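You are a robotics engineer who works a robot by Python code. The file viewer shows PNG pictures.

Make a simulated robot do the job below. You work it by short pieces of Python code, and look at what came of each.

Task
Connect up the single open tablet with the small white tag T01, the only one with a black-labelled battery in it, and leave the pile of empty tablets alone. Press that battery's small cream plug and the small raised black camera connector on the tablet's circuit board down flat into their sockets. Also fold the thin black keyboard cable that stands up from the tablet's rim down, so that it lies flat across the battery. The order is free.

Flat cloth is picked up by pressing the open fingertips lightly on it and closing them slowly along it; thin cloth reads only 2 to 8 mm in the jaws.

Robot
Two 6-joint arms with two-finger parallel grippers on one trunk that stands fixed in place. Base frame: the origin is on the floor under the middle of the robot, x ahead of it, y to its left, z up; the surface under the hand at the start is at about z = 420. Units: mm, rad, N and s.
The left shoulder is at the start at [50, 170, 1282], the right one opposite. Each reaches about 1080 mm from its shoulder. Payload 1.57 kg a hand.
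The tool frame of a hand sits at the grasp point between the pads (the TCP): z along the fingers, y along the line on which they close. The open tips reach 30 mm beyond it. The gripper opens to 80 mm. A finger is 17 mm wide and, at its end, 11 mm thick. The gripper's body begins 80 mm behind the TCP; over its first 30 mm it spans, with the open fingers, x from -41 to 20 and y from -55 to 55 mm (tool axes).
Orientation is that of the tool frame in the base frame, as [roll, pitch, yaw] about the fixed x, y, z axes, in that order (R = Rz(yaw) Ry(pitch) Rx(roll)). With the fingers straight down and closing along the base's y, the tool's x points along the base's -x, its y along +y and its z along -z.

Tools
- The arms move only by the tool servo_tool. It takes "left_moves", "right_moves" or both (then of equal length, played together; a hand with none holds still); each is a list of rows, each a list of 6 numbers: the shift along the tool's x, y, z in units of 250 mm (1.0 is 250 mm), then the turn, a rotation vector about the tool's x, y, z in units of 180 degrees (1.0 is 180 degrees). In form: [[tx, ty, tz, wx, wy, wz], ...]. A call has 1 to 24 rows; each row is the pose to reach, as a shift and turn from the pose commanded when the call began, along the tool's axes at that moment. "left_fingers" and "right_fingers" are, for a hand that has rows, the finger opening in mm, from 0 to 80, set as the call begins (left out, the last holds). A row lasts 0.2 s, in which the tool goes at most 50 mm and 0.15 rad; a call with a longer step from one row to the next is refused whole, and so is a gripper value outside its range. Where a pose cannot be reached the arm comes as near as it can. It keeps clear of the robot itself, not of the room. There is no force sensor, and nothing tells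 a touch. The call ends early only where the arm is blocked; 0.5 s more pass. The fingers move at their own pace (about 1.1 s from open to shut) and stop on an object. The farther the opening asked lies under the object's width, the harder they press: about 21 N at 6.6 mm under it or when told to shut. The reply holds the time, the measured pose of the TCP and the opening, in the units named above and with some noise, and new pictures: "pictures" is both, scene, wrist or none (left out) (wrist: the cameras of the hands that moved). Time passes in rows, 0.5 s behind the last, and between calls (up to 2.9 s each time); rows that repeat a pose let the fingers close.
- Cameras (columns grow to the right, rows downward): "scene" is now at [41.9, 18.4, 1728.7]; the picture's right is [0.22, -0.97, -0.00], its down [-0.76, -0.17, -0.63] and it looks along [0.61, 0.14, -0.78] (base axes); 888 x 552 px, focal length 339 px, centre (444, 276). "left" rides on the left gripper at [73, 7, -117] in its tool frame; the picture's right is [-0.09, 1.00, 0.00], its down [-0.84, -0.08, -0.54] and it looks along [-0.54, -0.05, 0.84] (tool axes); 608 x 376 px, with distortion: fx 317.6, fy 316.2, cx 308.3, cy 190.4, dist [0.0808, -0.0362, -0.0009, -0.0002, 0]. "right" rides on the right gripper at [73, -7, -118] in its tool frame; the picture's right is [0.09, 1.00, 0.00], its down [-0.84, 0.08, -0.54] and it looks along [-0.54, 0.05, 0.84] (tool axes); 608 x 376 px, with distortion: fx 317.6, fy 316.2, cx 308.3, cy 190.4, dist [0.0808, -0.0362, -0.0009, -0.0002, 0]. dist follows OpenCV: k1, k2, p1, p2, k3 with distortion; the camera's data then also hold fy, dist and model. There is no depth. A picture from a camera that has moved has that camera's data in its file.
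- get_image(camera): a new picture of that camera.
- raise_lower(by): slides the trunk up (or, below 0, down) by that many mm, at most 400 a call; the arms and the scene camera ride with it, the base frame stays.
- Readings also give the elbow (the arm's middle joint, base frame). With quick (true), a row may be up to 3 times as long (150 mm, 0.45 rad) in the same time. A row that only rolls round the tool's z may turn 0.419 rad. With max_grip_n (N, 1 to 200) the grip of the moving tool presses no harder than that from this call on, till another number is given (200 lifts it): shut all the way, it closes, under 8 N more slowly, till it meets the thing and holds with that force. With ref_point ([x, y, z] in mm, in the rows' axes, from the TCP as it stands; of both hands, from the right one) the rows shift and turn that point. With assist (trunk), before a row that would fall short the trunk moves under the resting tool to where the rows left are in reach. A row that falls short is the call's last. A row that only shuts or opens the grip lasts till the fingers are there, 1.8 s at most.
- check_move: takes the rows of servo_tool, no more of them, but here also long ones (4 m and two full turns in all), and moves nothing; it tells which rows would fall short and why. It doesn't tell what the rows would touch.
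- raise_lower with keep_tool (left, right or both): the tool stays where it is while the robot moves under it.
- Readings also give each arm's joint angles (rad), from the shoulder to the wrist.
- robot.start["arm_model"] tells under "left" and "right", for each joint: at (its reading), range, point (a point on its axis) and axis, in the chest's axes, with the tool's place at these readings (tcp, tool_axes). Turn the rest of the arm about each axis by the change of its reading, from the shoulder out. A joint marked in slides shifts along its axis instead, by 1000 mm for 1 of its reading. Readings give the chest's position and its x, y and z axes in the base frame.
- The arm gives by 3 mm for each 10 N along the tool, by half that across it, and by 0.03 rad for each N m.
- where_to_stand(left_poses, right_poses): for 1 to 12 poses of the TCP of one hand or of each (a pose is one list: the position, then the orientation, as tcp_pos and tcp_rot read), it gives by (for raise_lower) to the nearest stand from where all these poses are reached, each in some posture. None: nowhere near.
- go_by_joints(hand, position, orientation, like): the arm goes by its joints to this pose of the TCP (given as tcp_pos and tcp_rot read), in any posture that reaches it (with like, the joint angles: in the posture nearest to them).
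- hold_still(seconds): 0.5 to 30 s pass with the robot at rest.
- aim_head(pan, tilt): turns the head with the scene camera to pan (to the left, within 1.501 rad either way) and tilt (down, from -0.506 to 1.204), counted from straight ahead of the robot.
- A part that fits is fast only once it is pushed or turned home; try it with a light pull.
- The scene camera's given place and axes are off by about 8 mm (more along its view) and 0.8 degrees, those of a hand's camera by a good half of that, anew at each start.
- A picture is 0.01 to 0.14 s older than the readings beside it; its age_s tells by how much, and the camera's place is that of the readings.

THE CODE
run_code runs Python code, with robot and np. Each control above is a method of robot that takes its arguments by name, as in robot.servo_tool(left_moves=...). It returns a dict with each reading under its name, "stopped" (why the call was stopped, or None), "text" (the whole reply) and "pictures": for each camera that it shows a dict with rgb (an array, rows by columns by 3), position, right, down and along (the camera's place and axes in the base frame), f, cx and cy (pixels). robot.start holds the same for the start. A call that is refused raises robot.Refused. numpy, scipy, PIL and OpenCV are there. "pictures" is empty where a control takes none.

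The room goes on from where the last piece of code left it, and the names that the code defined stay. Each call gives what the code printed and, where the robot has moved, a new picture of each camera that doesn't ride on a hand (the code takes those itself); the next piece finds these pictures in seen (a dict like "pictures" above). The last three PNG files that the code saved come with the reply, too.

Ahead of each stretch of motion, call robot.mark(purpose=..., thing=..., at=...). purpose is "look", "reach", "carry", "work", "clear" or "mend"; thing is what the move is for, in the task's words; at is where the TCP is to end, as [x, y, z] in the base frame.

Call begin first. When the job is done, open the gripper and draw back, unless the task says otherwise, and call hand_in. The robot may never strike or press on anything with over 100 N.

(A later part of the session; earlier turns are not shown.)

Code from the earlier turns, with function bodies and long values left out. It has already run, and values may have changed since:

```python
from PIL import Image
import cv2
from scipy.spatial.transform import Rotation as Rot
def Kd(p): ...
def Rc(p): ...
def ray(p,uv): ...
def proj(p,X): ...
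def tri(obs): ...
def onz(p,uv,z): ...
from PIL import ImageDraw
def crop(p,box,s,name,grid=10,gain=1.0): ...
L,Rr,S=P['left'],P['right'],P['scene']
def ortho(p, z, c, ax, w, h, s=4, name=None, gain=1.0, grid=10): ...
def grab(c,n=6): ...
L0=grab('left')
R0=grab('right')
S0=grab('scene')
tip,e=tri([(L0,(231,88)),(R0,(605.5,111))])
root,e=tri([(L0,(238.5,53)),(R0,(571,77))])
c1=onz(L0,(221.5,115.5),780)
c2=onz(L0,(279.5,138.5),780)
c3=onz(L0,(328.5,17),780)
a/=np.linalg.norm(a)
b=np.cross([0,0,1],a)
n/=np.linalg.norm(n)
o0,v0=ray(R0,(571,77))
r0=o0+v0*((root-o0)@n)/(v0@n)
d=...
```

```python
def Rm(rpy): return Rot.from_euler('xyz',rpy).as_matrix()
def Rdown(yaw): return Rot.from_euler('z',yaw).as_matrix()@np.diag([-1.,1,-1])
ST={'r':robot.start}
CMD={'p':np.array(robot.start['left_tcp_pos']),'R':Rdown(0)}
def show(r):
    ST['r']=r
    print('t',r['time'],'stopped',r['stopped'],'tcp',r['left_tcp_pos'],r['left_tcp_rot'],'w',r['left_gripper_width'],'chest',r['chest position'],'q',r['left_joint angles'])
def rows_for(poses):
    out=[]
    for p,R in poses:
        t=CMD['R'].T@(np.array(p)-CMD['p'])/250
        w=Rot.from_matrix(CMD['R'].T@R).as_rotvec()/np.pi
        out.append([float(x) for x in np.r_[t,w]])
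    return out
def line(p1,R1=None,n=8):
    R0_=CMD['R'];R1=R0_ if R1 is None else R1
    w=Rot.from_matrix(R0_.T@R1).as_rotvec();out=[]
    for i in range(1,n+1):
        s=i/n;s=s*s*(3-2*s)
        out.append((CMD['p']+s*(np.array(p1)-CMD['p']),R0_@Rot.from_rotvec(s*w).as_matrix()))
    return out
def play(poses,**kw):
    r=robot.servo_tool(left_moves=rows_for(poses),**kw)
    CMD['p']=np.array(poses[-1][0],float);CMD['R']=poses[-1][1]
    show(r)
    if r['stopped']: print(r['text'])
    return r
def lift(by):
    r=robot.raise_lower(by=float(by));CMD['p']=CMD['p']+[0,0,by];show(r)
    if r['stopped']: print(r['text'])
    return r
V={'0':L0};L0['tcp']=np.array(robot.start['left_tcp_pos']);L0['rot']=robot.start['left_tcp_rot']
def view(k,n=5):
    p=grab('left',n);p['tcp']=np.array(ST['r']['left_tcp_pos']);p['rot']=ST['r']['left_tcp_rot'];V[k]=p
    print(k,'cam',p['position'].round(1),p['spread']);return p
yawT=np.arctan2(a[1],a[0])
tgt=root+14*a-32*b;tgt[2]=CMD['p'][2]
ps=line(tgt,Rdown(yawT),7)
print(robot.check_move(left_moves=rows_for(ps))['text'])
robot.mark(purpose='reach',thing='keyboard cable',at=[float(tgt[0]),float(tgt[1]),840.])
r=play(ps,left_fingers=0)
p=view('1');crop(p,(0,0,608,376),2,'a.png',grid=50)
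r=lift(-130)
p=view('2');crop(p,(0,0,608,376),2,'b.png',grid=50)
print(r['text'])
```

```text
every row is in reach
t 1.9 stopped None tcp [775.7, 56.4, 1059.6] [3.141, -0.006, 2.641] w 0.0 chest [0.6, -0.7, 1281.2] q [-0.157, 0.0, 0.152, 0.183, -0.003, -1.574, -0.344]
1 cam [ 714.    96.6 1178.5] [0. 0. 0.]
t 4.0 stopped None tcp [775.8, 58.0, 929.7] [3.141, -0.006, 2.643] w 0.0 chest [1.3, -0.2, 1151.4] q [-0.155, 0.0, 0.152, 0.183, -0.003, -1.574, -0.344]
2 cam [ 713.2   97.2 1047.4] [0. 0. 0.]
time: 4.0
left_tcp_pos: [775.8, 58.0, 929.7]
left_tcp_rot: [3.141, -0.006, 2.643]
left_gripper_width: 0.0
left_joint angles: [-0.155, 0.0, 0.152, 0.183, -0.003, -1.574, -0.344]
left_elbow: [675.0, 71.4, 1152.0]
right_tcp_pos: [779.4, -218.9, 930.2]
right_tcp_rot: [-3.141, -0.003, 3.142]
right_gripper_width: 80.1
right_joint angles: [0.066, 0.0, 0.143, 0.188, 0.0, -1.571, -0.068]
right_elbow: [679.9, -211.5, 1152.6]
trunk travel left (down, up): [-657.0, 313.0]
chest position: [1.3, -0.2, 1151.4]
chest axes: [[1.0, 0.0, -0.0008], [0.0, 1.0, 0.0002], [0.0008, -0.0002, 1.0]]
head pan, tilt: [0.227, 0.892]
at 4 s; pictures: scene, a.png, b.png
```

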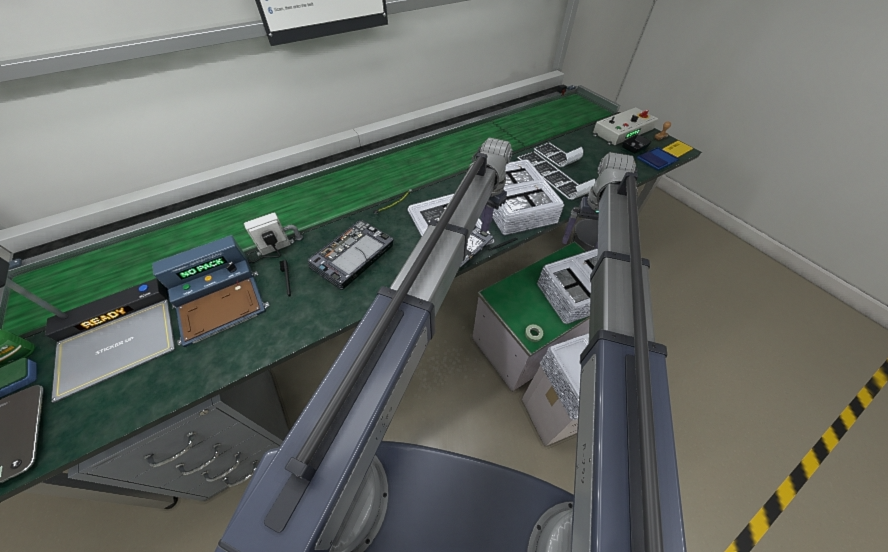

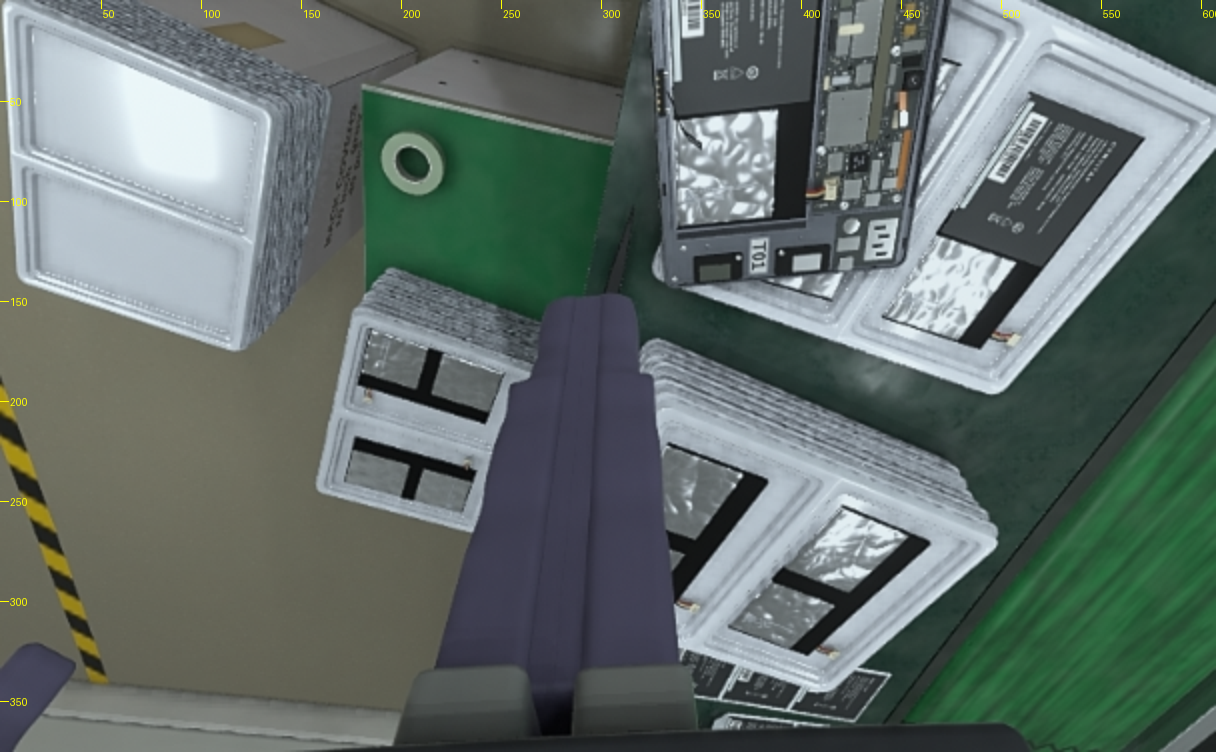

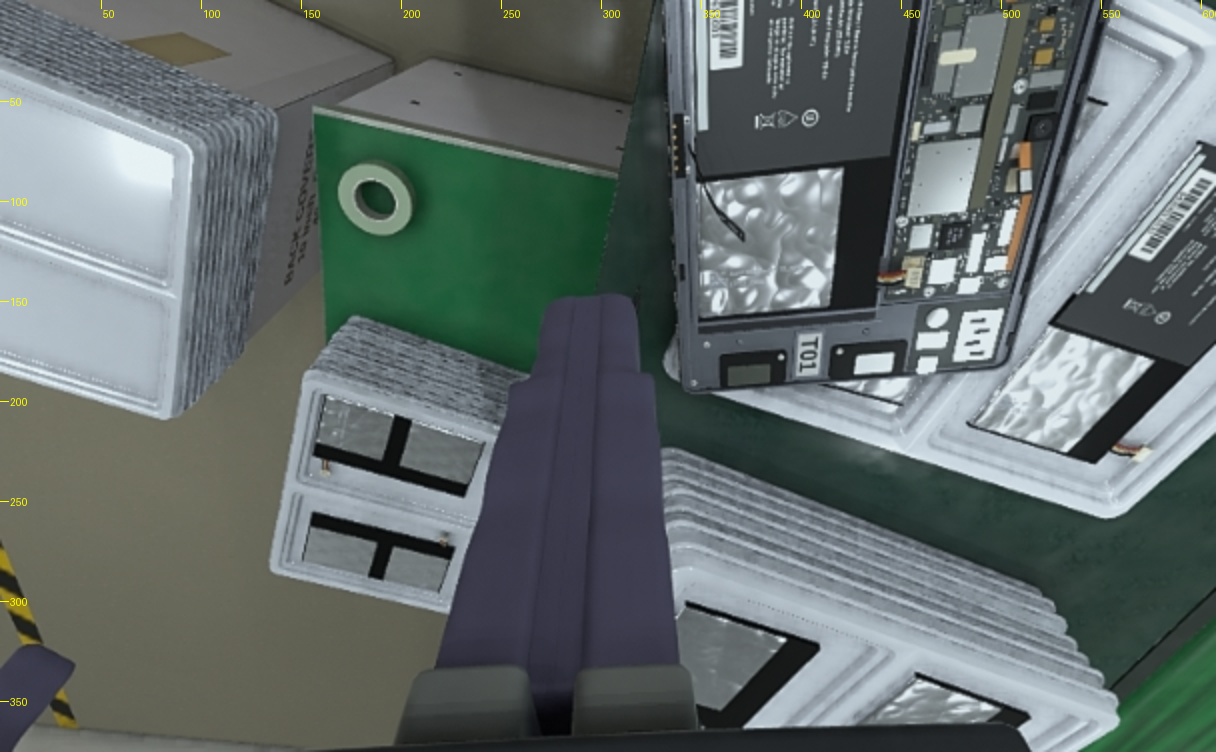

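```python
crop(V['2'],(425,30,555,160),9,'a.png',gain=1.3)
crop(V['2'],(255,40,395,205),7,'b.png',gain=1.4)
crop(V['1'],(320,0,480,150),8,'c.png',gain=1.3)
r=robot.get_image(camera='left');print(r.keys(),r['text'])
```

```text
dict_keys(['stopped', 'text', 'taken', 'pictures']) taken
at 4 s; pictures: a.png, b.png, c.png
```

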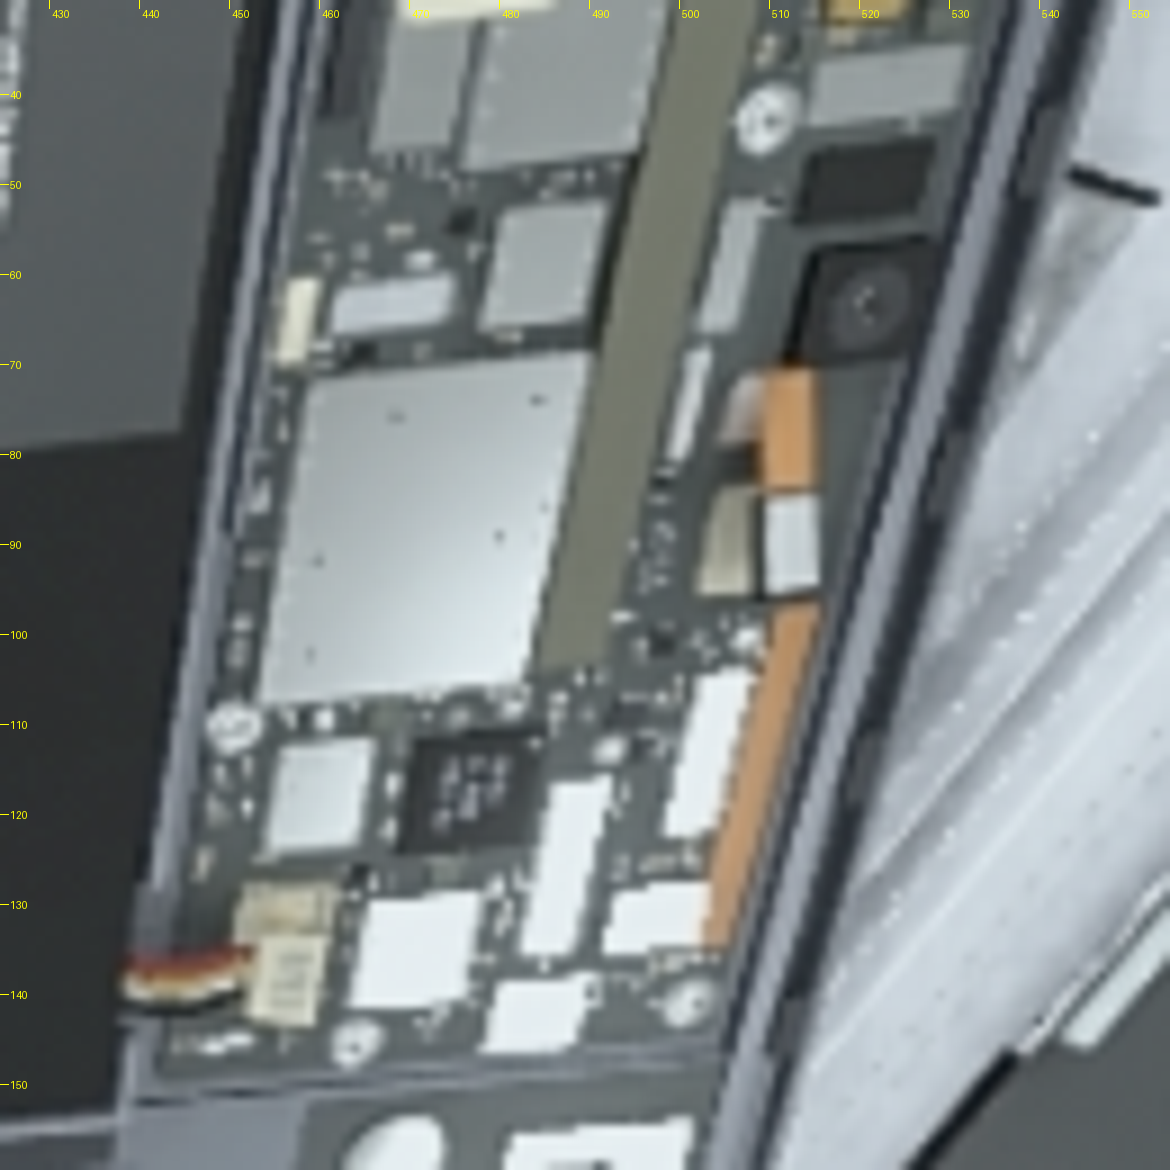

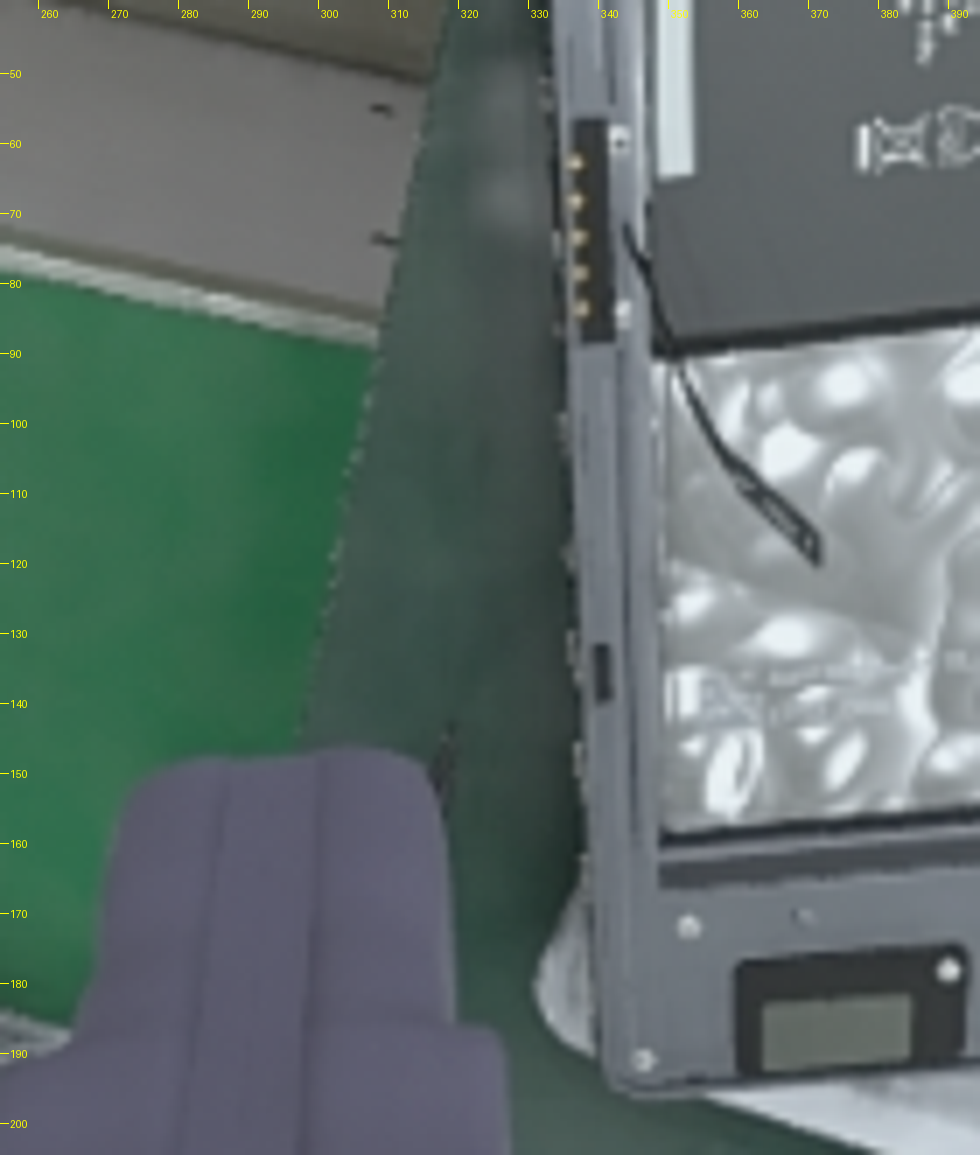

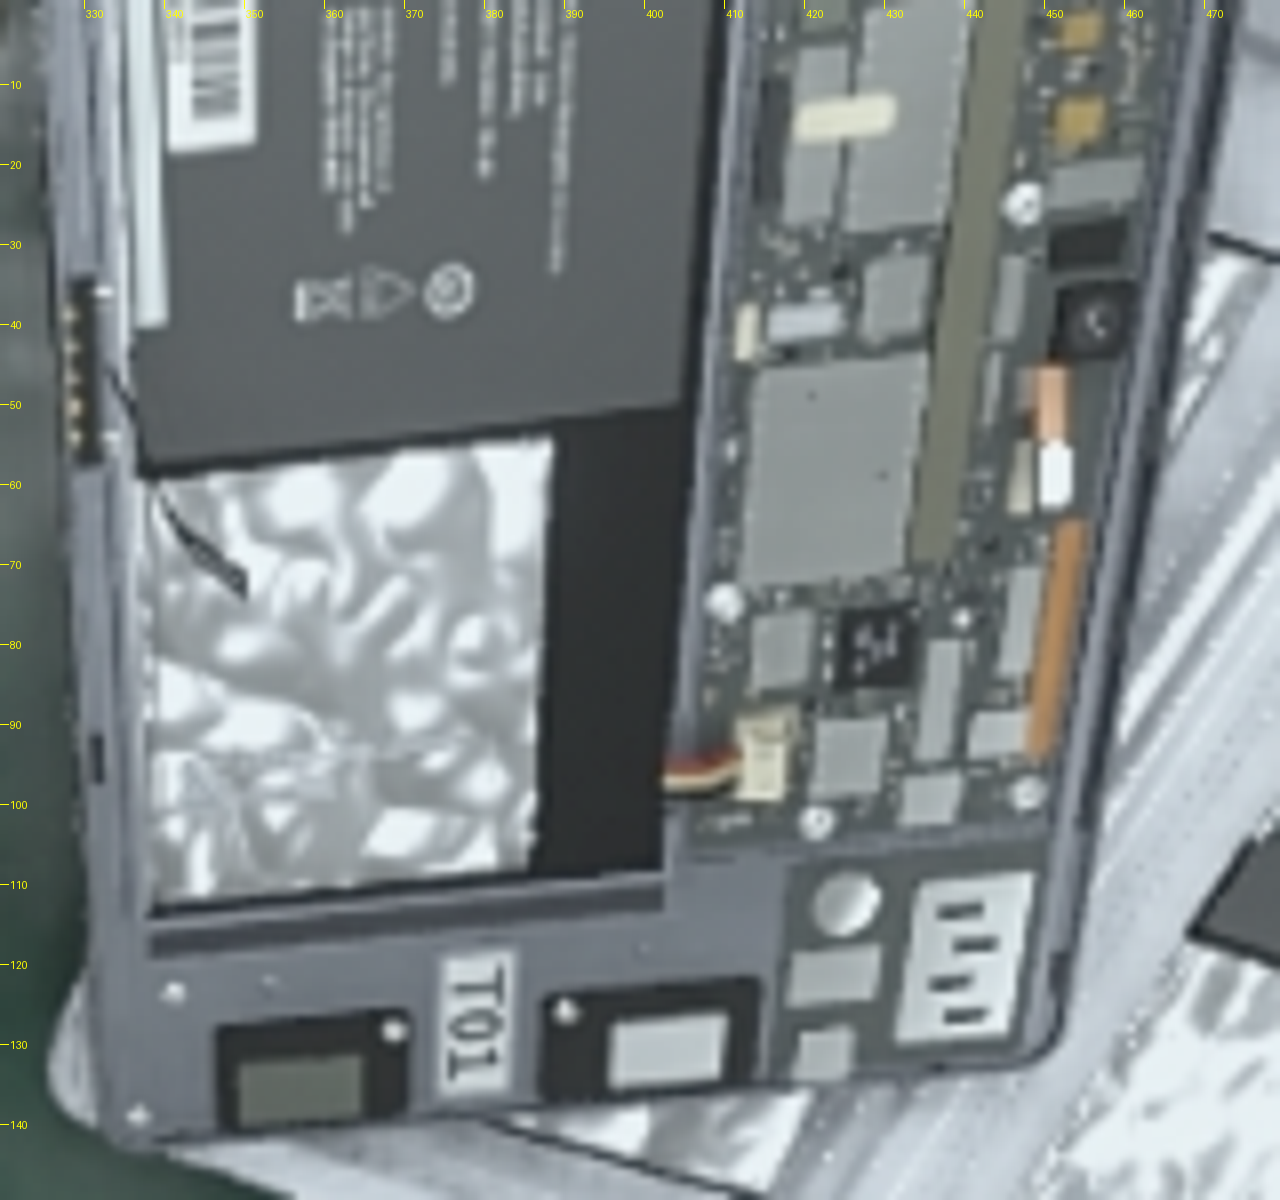

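```python
from scipy.optimize import least_squares
from scipy.sparse import lil_matrix
M={'0':dict(sA=(337.2,90.9),s6=(296.1,114.9),s4=(298,142.8),s5=(319.5,150.1),lens=(339.7,106.3),conn=(329.9,119.6),plug=(293.8,134.9),chip=(309.1,127.8),h1=(310.9,98.9),p1=(238.4,44.5),p2=(233.9,61),s7=(221.7,126),s1=(212.3,138),s2=(245.5,142.5),s3=(265.3,149.7),ctip=(231,87.5)),
'1':dict(sA=(447.4,24.9),s6=(410,74.9),s4=(421.6,102.3),s5=(447.9,98.8),lens=(456.3,39.5),conn=(451.5,58.8),plug=(414.9,95.8),chip=(429,80.3),h1=(420.9,49),h2=(430,58.9),p1=(332.4,35.9),p2=(333.3,54.1),s7=(341.4,123.5),s1=(336.8,138.8),s2=(368.8,128.3),s3=(390.4,125.8),ctip=(350.1,73),croot=(333.5,46.8)),
'2':dict(sA=(509.8,42.7),s6=(450.4,110.3),s4=(463.9,145.4),s5=(500.7,141.1),lens=(520.9,63.2),conn=(512.5,89.7),plug=(456.4,138.4),chip=(476.9,117.5),h1=(468.5,75.7),h2=(479.9,89.2),p1=(342.9,59.5),p2=(343.5,83.9),s7=(352.9,171.8),s1=(346.5,190.8),s2=(390.1,178.1),ctip=(371.4,118.8),croot=(343.9,72.6))}
for k in M['2']:
    X,e=tri([(V[v],M[v][k]) for v in M if k in M[v]]);print(k,X.round(1),np.round(e,1))
for v in V:
    p=V[v];Rt=Rm(p['rot']);print(v,(Rt.T@(p['position']-p['tcp'])).round(1),(Rt.T@Rc(p)).round(3).tolist())
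crop(V['0'],(160,130,250,220),10,'a.png',gain=1.6)
crop(V['0'],(360,120,450,210),10,'b.png',gain=1.6)
crop(R0,(160,100,260,200),9,'c.png',gain=1.6)
```

```text
sA [834.3 203.9 770.6] [1.7 1.2 1.2]
s6 [861.8 148.7 767.2] [1.4 1.3 0.9]
s4 [901.7 147.  767.3] [1.6 1.3 0.9]
s5 [915.8 176.  767.8] [1.2 1.1 0.8]
lens [853.6 206.3 772.7] [1.6 1.1 1.1]
conn [867.3 192.9 780. ] [1.7 0.8 1.3]
plug [887.  142.9 773. ] [1.6 1.6 0.8]
chip [879.6 164.6 770.8] [1.7 1.2 1.1]
h1 [841.2 170.4 769.8] [2.  1.2 1.4]
h2 [854.9 174.1 773.2] [0.5 0.5]
p1 [771.4  92.  769.9] [2.1 1.3 1. ]
p2 [788.4  82.7 769.2] [2.2 1.3 1. ]
s7 [869.4  46.7 764.7] [1.5 1.3 0.5]
s1 [884.6  30.2 766.4] [1.7 1.6 0.4]
s2 [894.4  74.6 768.6] [1.4 1.3 0.6]
ctip [801.5  90.  836.3] [2.8 1.6 1.3]
croot [782.1  87.3 759.9] [0.6 0.6]
0 [  71.6    7.3 -116.4] [[-0.091, -0.838, -0.539], [0.996, -0.077, -0.049], [0.0, -0.541, 0.841]]
1 [  74.1    5.7 -118.5] [[-0.091, -0.837, -0.54], [0.996, -0.076, -0.05], [0.001, -0.542, 0.84]]
2 [  74.4    4.6 -117.3] [[-0.093, -0.837, -0.539], [0.996, -0.078, -0.05], [-0.0, -0.542, 0.841]]
at 4 s; pictures: a.png, b.png, c.png
```

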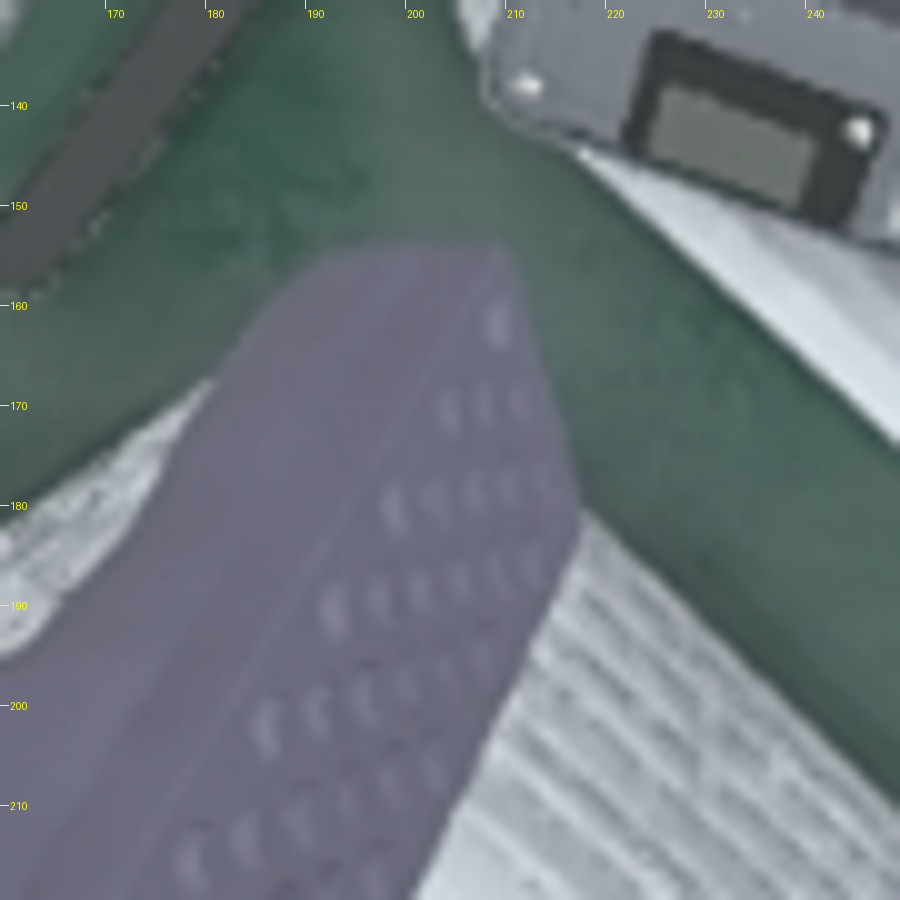

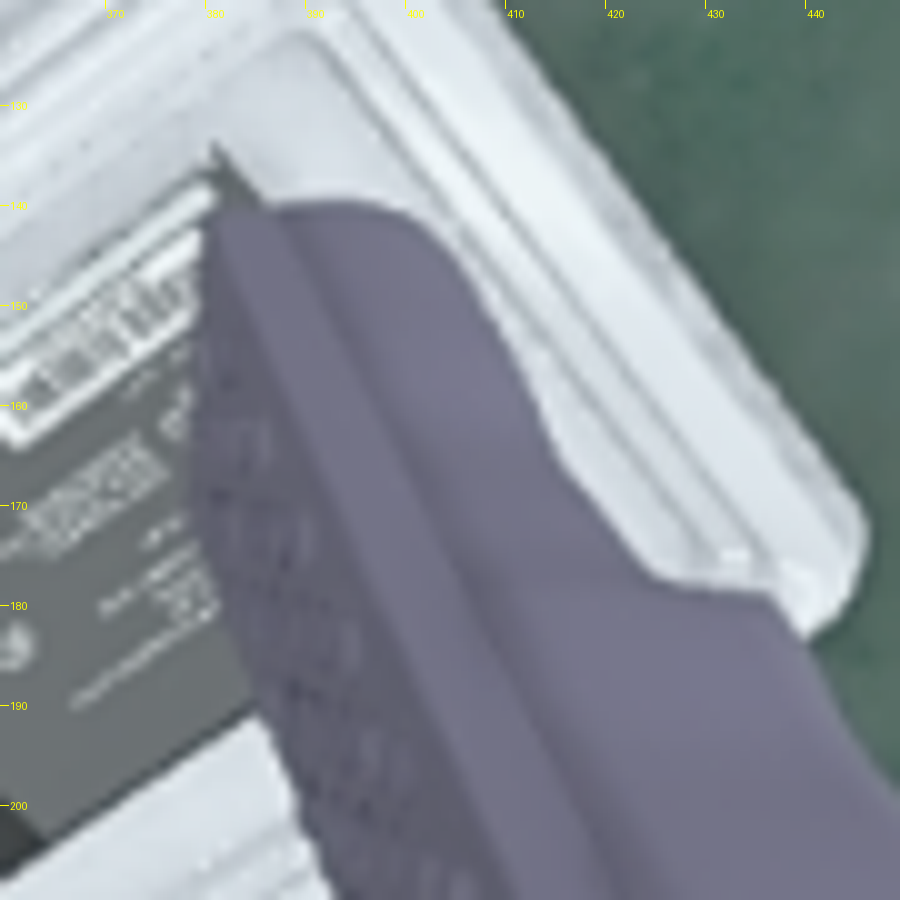

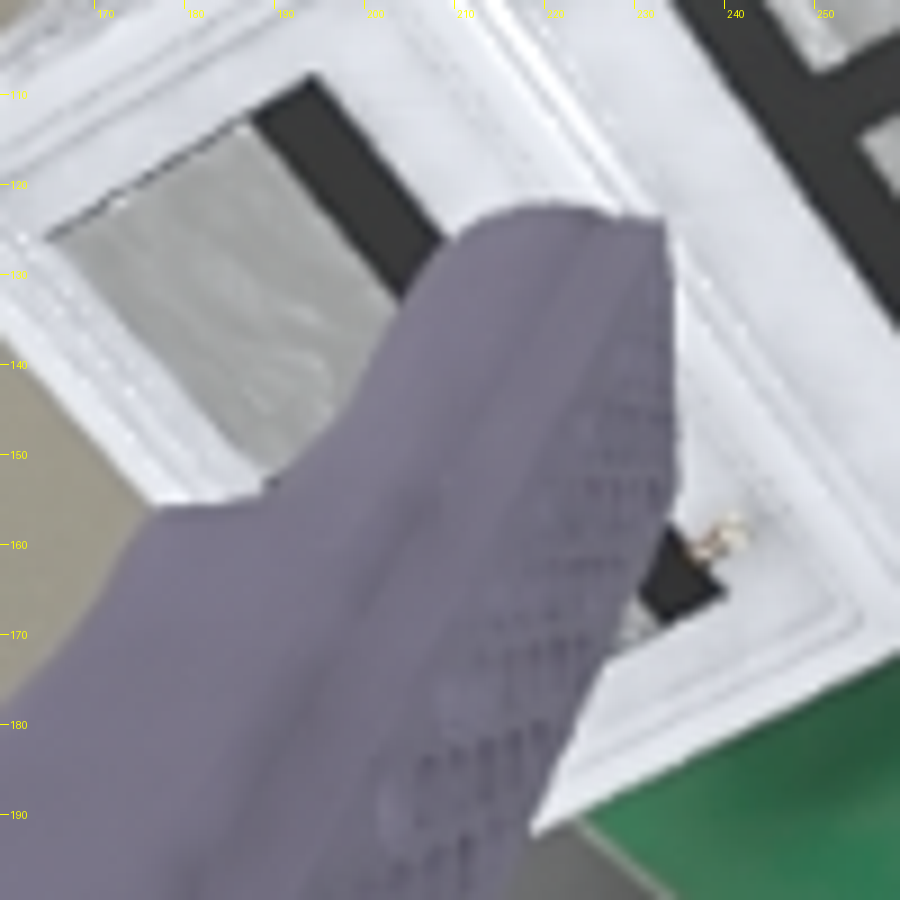

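```python
HE_t=np.array([73.,7,-117]);HE_R=Rm(V['0']['rot']).T@Rc(V['0'])
HE_R=Rot.from_matrix([Rm(V[v]['rot']).T@Rc(V[v]) for v in V]).mean().as_matrix()
K_,D_=Kd(L0)
def pj(Xc,K=K_,d=D_):
    Xc=np.atleast_2d(Xc);x=Xc[:,0]/Xc[:,2];y=Xc[:,1]/Xc[:,2];r2=x*x+y*y;f=1+d[0]*r2+d[1]*r2*r2
    return np.c_[K[0,0]*(x*f+2*d[2]*x*y+d[3]*(r2+2*x*x))+K[0,2],K[1,1]*(y*f+d[2]*(r2+2*y*y)+2*d[3]*x*y)+K[1,2]]
FT=[((1,-40),(209.7,153.7)),((-1,-40),(217.7,181)),((1,40),(379.8,140.3)),((-1,40),(377.7,170)),((1,0),(293.5,148))]
print('nominal',[pj((np.array([8.5*s,y,30])-HE_t)@HE_R).round(1) for (s,y),uv in FT])
MR=dict(s1=(489,149),s2=(517.3,158.3),s3=(530.7,167.5),s4=(564.5,165.7),s5=(579,175.7),s6=(581,140),s7=(505,139.5),p2=(562.7,82.5),ctip=(605.3,111),croot=(571,77),chip=(585.3,153))
def rv(w): return Rot.from_rotvec(w).as_matrix()
def BA(M,views,useR=True,verbose=True,sig=0.4):
    names=sorted({k for v in views for k in M[v]})
    names=[k for k in names if sum(k in M[v] for v in views)>=2]
    X0=np.array([tri([(V[v],M[v][k]) for v in views if k in M[v]])[0] for k in names])
    nv=len(views);idx={k:i for i,k in enumerate(names)}
    tp={}
    for v in views:
        p=V[v];Rt=Rot.from_matrix([Rm(p['rot']),Rc(p)@HE_R.T]).mean().as_matrix()
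        tp[v]=(0.5*(p['tcp']+p['position']-Rt@HE_t),Rt)
    def unpack(x):
        ht=HE_t+x[:3];hR=HE_R@rv(x[3:6]);cams={}
        for i,v in enumerate(views):
            e=x[13+6*i:19+6*i];t=tp[v][0]+e[:3];Rt=rv(e[3:])@tp[v][1]
            cams[v]=(t+Rt@ht,Rt@hR,t,Rt)
        return ht,hR,cams,x[13+6*nv:].reshape(-1,3)
    def res(x):
        ht,hR,cams,X=unpack(x);o=[x[:3]/3,x[3:6]/0.006,[x[6]/0.7],x[7:10]/3,x[10:13]/0.006]
        for i,v in enumerate(views):
            e=x[13+6*i:19+6*i];o+=[e[:3]/0.6,e[3:]/0.0012]
            ks=[k for k in M[v] if k in idx]
            sg=np.array([3*sig if k in('ctip','croot') else sig for k in ks])[:,None]
            o.append(((pj((X[[idx[k] for k in ks]]-cams[v][0])@cams[v][1])-np.array([M[v][k] for k in ks]))/sg).ravel())
        for (s,y),uv in FT: o.append((pj((np.array([(8.5+x[6])*s,y,30])-ht)@hR)[0]-uv)/0.7)
        if useR:
            ks=[k for k in MR if k in idx]
            o.append(((pj((X[[idx[k] for k in ks]]-R0['position']-x[7:10])@(Rc(R0)@rv(x[10:13])))-np.array([MR[k] for k in ks]))/0.7).ravel())
        return np.concatenate(o)
    x0=np.r_[np.zeros(13+6*nv),X0.ravel()]
    s=least_squares(res,x0,x_scale='jac',loss='soft_l1',f_scale=2)
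    ht,hR,cams,X=unpack(s.x);C=np.linalg.inv(s.jac.T@s.jac);sd=np.sqrt(np.diag(C))
    if verbose:
        print('cost',s.cost,len(s.fun)-len(x0),'he',s.x[:3].round(1),np.degrees(s.x[3:6]).round(2),'w',s.x[6].round(2),'sd',sd[:3].round(1),np.degrees(sd[3:6]).round(2),'right',s.x[7:10].round(1),np.degrees(s.x[10:13]).round(2))
        for i,v in enumerate(views): print(v,cams[v][2].round(1),s.x[13+6*i:16+6*i].round(1),(s.x[16+6*i:19+6*i]*1000).round(1))
        for k in names: print(k,X[idx[k]].round(1),sd[13+6*nv+3*idx[k]:][:3].round(1))
        print('tips',[(pj((np.array([(8.5+s.x[6])*sg,y,30])-ht)@hR)[0]-uv).round(1) for (sg,y),uv in FT])
    W={}
    for v in views:
        q=dict(V[v]);q['position']=cams[v][0];q['right'],q['down'],q['along']=cams[v][1].T;q['tcp']=cams[v][2];q['Rt']=cams[v][3];W[v]=q
    return dict(ht=ht,hR=hR,W=W,X={k:X[idx[k]] for k in names},x=s.x)
B=BA(M,['0','1','2'])
```

```text
nominal [array([[227. , 146.7]]), array([[234.5, 175.8]]), array([[387.6, 133.1]]), array([[386. , 163.6]]), array([[306.3, 140.3]])]
cost 17.208135144046086 80 he [-2.   5.2  9.2] [ 0.16  0.28 -0.33] w -0.71 sd [0.6 0.7 0.7] [0.22 0.23 0.17] right [ 2.9 -1.6 -1.3] [-0.09 -0.47  0.14]
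0 [ 793.1  170.1 1061.2] [ 0.  -0.5  0.1] [-0.4 -0.2 -0.7]
1 [ 775.    56.7 1060.5] [0.1 0.7 0.1] [ 0.6 -0.1  0.9]
2 [774.4  57.2 929.7] [-0.2 -0.  -0.1] [-0.1  0.2 -0.1]
chip [880.5 170.6 765. ] [1.6 1.1 2.6]
conn [868.3 198.5 773.8] [1.6 1.1 2.7]
croot [782.7  93.8 769.2] [1.2 1.1 2.7]
ctip [802.3  96.5 834.5] [1.1 0.9 2.2]
h1 [842.2 175.9 764.9] [1.5 1.  2.9]
h2 [858.9 180.8 762.9] [2.1 1.4 4.1]
lens [854.7 211.7 766.8] [1.6 1.1 2.7]
p1 [773.5  98.1 768. ] [1.1 0.9 3.6]
p2 [790.2  89.3 767.3] [1.1 0.9 2.5]
plug [887.1 148.9 769.2] [1.8 1.1 2.9]
s1 [883.9  38.9 765.7] [1.5 1.2 2.3]
s2 [894.   82.1 766.5] [1.6 1.1 2.4]
s3 [907.  107.1 766. ] [1.7 1.1 2.5]
s4 [901.3 153.1 763.8] [1.7 1.1 2.5]
s5 [915.5 181.8 763.4] [1.8 1.2 2.6]
s6 [862.1 154.5 763.9] [1.5 1.  2.6]
s7 [868.8  55.  764.5] [1.5 1.1 2.4]
sA [835.6 209.1 764.9] [1.5 1.1 2.8]
tips [array([ 0.3, -0. ]), array([0.2, 0.5]), array([-0.8,  0.4]), array([ 0.1, -0.2]), array([ 0.2, -0.5])]
at 4 s; pictures: none, as the robot has not moved
```

```python
robot.mark(purpose='reach',thing='keyboard cable',at=[775.,57.,826.])
r=lift(-104)
p=view('3');crop(p,(0,0,608,376),2,'a.png',grid=50)
def corr(p,B):
    q=dict(p);Rt=Rot.from_matrix([Rm(p['rot']),Rc(p)@HE_R.T]).mean().as_matrix();t=0.5*(p['tcp']+p['position']-Rt@HE_t)
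    q['position']=t+Rt@B['ht'];q['right'],q['down'],q['along']=(Rt@B['hR']).T;q['Rt']=Rt;q['tcp']=t;return q
q=corr(p,B)
for k in B['X']: print(k,proj(q,B['X'][k]).round(1))
crop(p,(320,90,470,270),6,'b.png',gain=1.4)
crop(p,(460,90,608,270),6,'c.png',gain=1.2)
```

```text
t 5.8 stopped None tcp [774.6, 56.0, 827.0] [3.141, -0.006, 2.643] w 0.0 chest [1.0, 0.5, 1048.1] q [-0.155, 0.0, 0.152, 0.183, -0.003, -1.576, -0.342]
3 cam [714.4  96.8 944.3] [0. 0. 0.]
chip [[556.4 174.6]]
conn [[620.4 140.5]]
croot [[364.  115.3]]
ctip [[419.2 208.8]]
h1 [[551.7 118.2]]
h2 [[565.6 136.1]]
lens [[634.9 101.3]]
p1 [[362.7  95.5]]
p2 [[362.5 129.5]]
plug [[524.5 202.6]]
s1 [[362.3 264.5]]
s2 [[423.7 250.1]]
s3 [[465.4 246.8]]
s4 [[532.5 210. ]]
s5 [[586.4 204.8]]
s6 [[518.2 164.4]]
s7 [[371.9 241.4]]
sA [[621.7  71.3]]
at 6 s; pictures: scene, a.png, b.png, c.png
```

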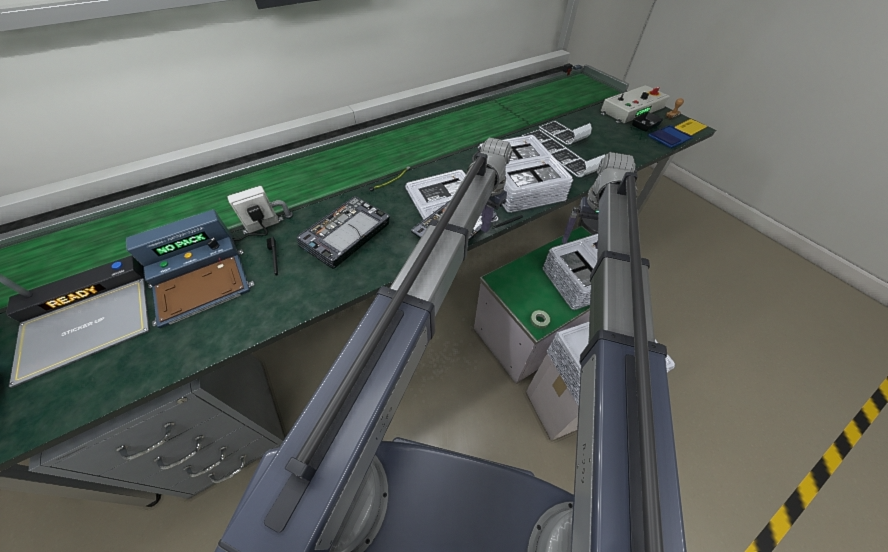

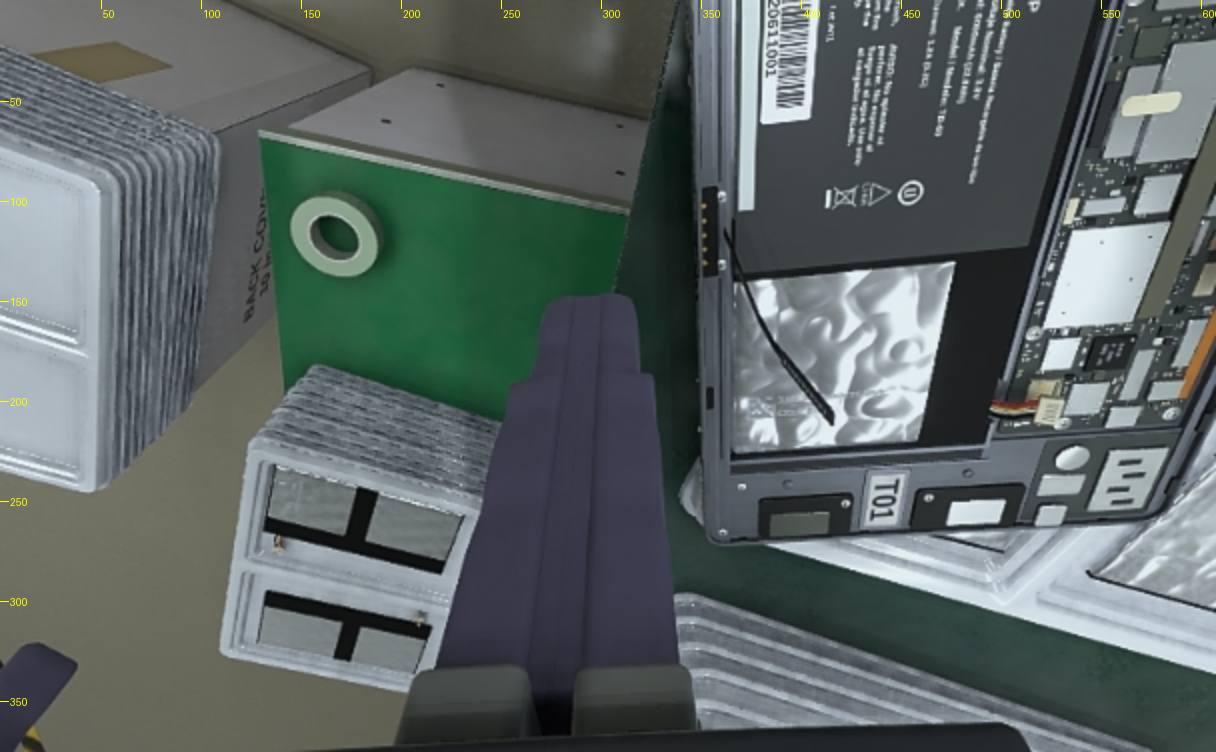

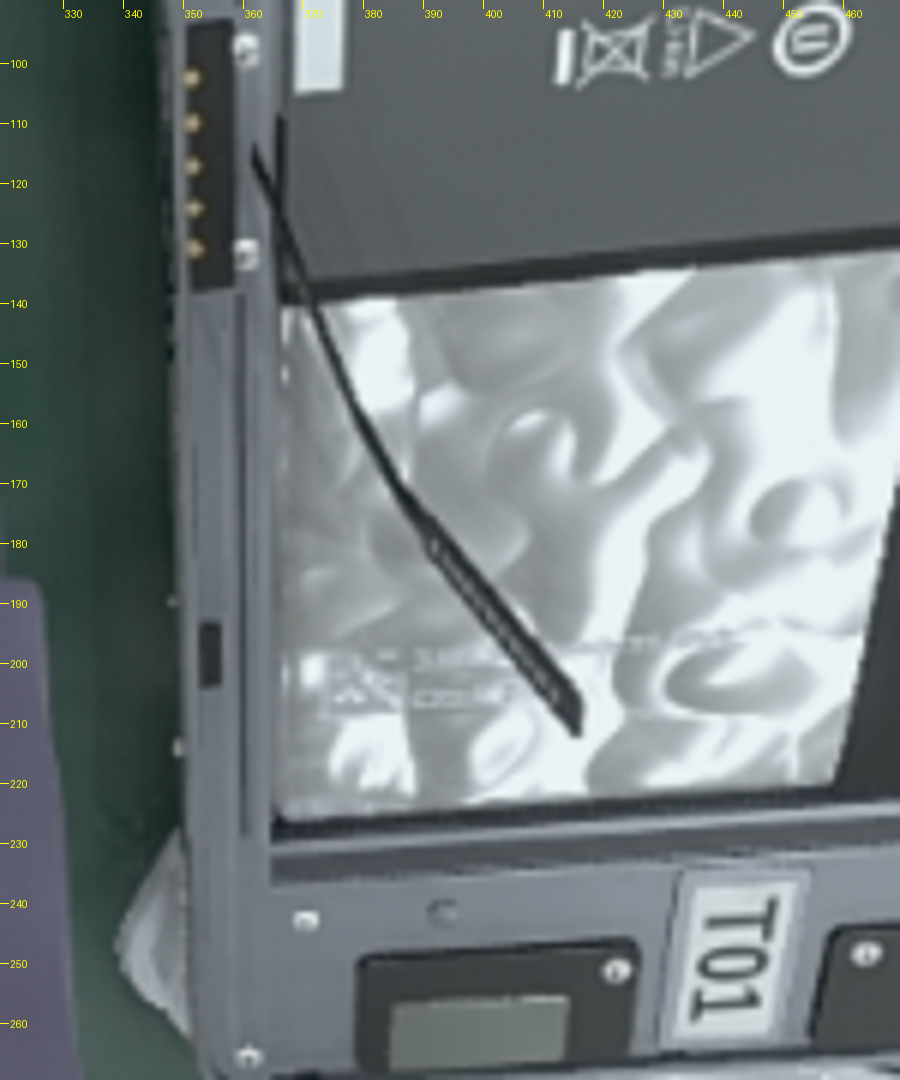

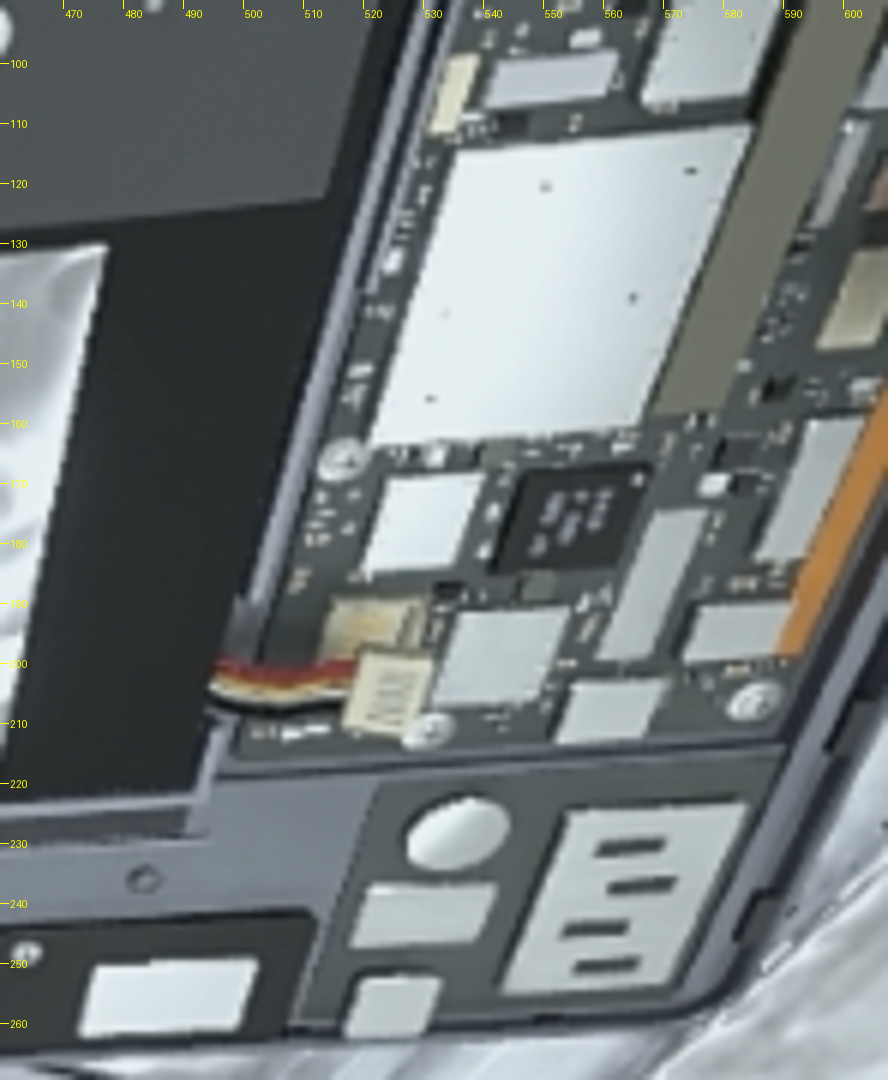

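```python
M['3']=dict(p1=(360.5,97.8),p2=(360.5,131.8),s7=(370.5,242.8),s1=(360.8,265.7),s2=(422.3,251.2),s3=(463.8,248.3),ctip=(416.2,209.5),croot=(362,115.7),s6=(516.5,166),s4=(531,211.3),s5=(585.3,206.5),chip=(554.7,175.7),h1=(550.3,120.5),h2=(565,139.2),plug=(524.3,204.8))
B=BA(M,['0','1','2','3'])
W=B['W'];X=B['X']
zb=767
cs=[onz(W['3'],uv,zb) for uv in [(366,227),(492,221.3),(520,97),(366,139)]];print(np.round(cs,1))
ortho(W['3'],767,(830,125),b,180,220,5,'a.png',gain=1.3)
```

```text
cost 21.842678490522164 110 he [-1.8  5.7  9.3] [ 0.08  0.12 -0.35] w -0.71 sd [0.5 0.5 0.6] [0.16 0.18 0.16] right [ 2.9 -2.1 -1.4] [-0.11 -0.49  0.13]
0 [ 793.   169.9 1061.1] [-0.1 -0.7 -0.1] [-0.5  0.1 -0.5]
1 [ 775.1   56.7 1060.6] [0.2 0.6 0.2] [ 0.6 -0.2  1.1]
2 [774.5  56.8 929.9] [-0.1 -0.4  0.1] [-0.2 -0.  -0.1]
3 [774.5  56.6 826.7] [-0.1  0.6 -0.2] [-0.   0.1 -0.4]
chip [880.6 169.7 764.9] [1.1 0.8 1.5]
conn [868.3 197.5 774.2] [1.3 0.9 2.1]
croot [782.7  93.2 768.7] [0.9 0.8 1.9]
ctip [802.4  96.  834. ] [0.9 0.6 1.4]
h1 [842.  174.8 765.9] [1.  0.8 1.6]
h2 [858.  179.1 765.7] [1.2 0.8 1.7]
lens [854.7 210.6 767. ] [1.2 0.9 2.1]
p1 [773.5  97.3 768.6] [0.8 0.6 2.3]
p2 [790.3  88.4 767.9] [0.8 0.7 1.7]
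plug [886.2 147.9 771.3] [1.1 0.8 1.5]
s1 [883.9  38.  766. ] [1.  0.9 1.5]
s2 [894.1  81.2 766.6] [1.1 0.8 1.5]
s3 [906.9 106.1 766.4] [1.1 0.9 1.5]
s4 [901.3 152.2 763.9] [1.2 0.8 1.5]
s5 [915.3 180.7 764. ] [1.2 0.9 1.5]
s6 [862.1 153.5 764.2] [1.  0.8 1.5]
s7 [868.8  54.1 765. ] [1.  0.8 1.5]
sA [835.6 208.1 765.2] [1.2 0.9 2.2]
tips [array([ 0.3, -0. ]), array([0.3, 0.5]), array([-0.8,  0.4]), array([ 0.1, -0.2]), array([ 0.1, -0.5])]
[[852.9  58.7 767. ]
 [893.  129.  767. ]
 [819.5 164.5 767. ]
 [796.3  88.7 767. ]]
at 6 s; pictures: a.png
```

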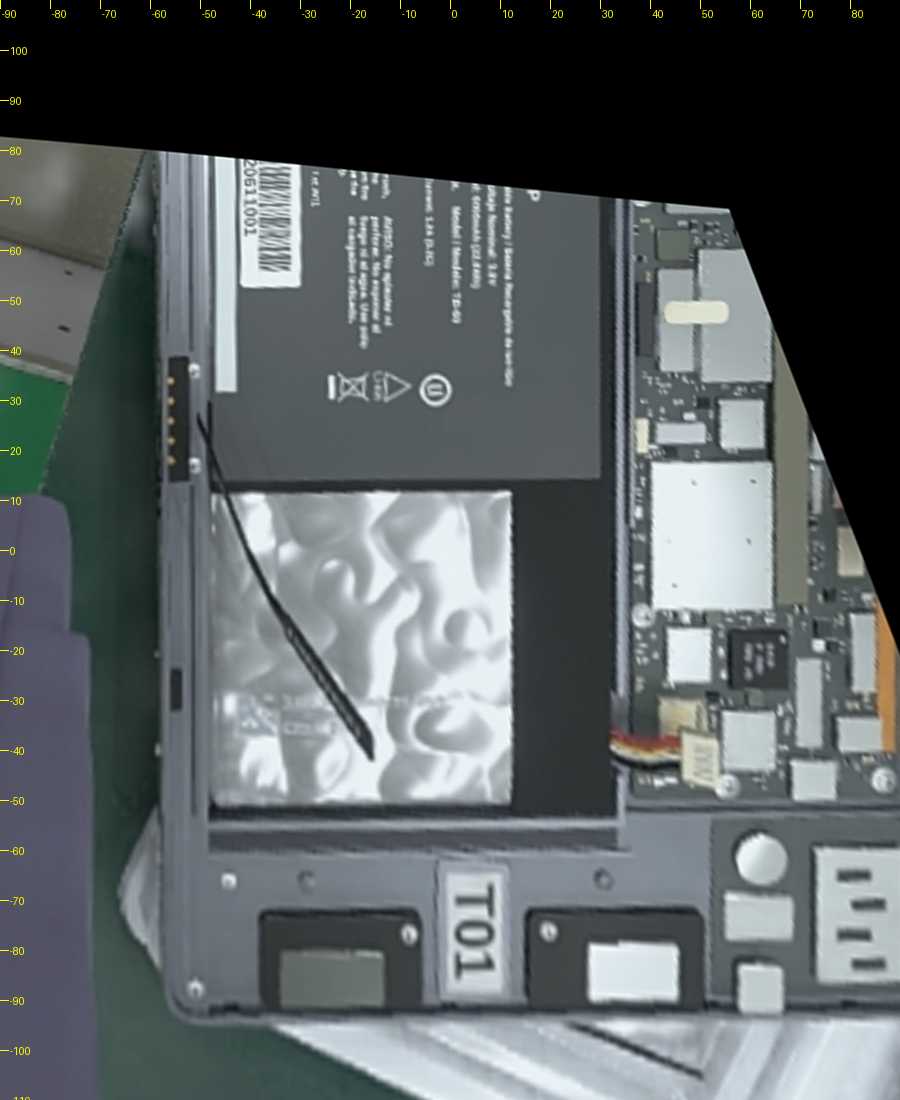

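```python
root=np.array([782.2,93.0,768.3])
def ab(Xp): d=np.array(Xp)-root;return np.array([d@a,d@b,d[2]])
def at(aa,bb,z): p=root+aa*a+bb*b;p[2]=z;return p
print('cmd',CMD['p'],ab(CMD['p']),'meas',ab(W['3']['tcp']))
off=W['3']['tcp']-CMD['p'];print(off)
t=at(14.5,40,CMD['p'][2])-[off[0],off[1],0]
ps=line(t,None,10)
ps=[(p_+a*((ab(t)[0]-ab(CMD['p'])[0])*(min(1,(i+1)/3)-((i+1)/10)**2*(3-2*(i+1)/10))),R_) for i,(p_,R_) in enumerate(ps)]
print([ab(p_).round(1) for p_,_ in ps])
print(robot.check_move(left_moves=rows_for(ps))['text'])
robot.mark(purpose='work',thing='keyboard cable',at=[float(x) for x in t])
r=play(ps)
p=view('4');crop(p,(0,0,608,376),2,'a.png',grid=50)
crop(p,(180,80,400,220),6,'b.png',gain=1.5)
pr=grab('right');crop(pr,(400,100,608,376),4,'c.png',grid=20,gain=1.3)
```

```text
cmd [775.26900676  57.24125663 827.5       ] [ 10.93902209 -34.74282933  59.2       ] meas [ 10.50795701 -35.65678011  58.44995336]
[-0.81436761 -0.59827127 -0.75004664]
[array([ 12.3, -32.6,  59.2]), array([ 13.6, -26.9,  59.2]), array([ 14.9, -18.4,  59.2]), array([14.9, -8.1, 59.2]), array([14.9,  3.1, 59.2]), array([14.9, 14.3, 59.2]), array([14.9, 24.6, 59.2]), array([14.9, 33. , 59.2]), array([14.9, 38.8, 59.2]), array([14.9, 40.9, 59.2])]
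every row is in reach
t 8.2 stopped None tcp [814.1, 121.6, 827.3] [-3.14, -0.006, 2.643] w 0.0 chest [1.1, 0.6, 1048.1] q [-0.065, 0.0, 0.168, 0.199, -0.003, -1.574, -0.435]
4 cam [753.  162.6 943.5] [0. 0. 0.]
at 8 s; pictures: scene, a.png, b.png, c.png
```

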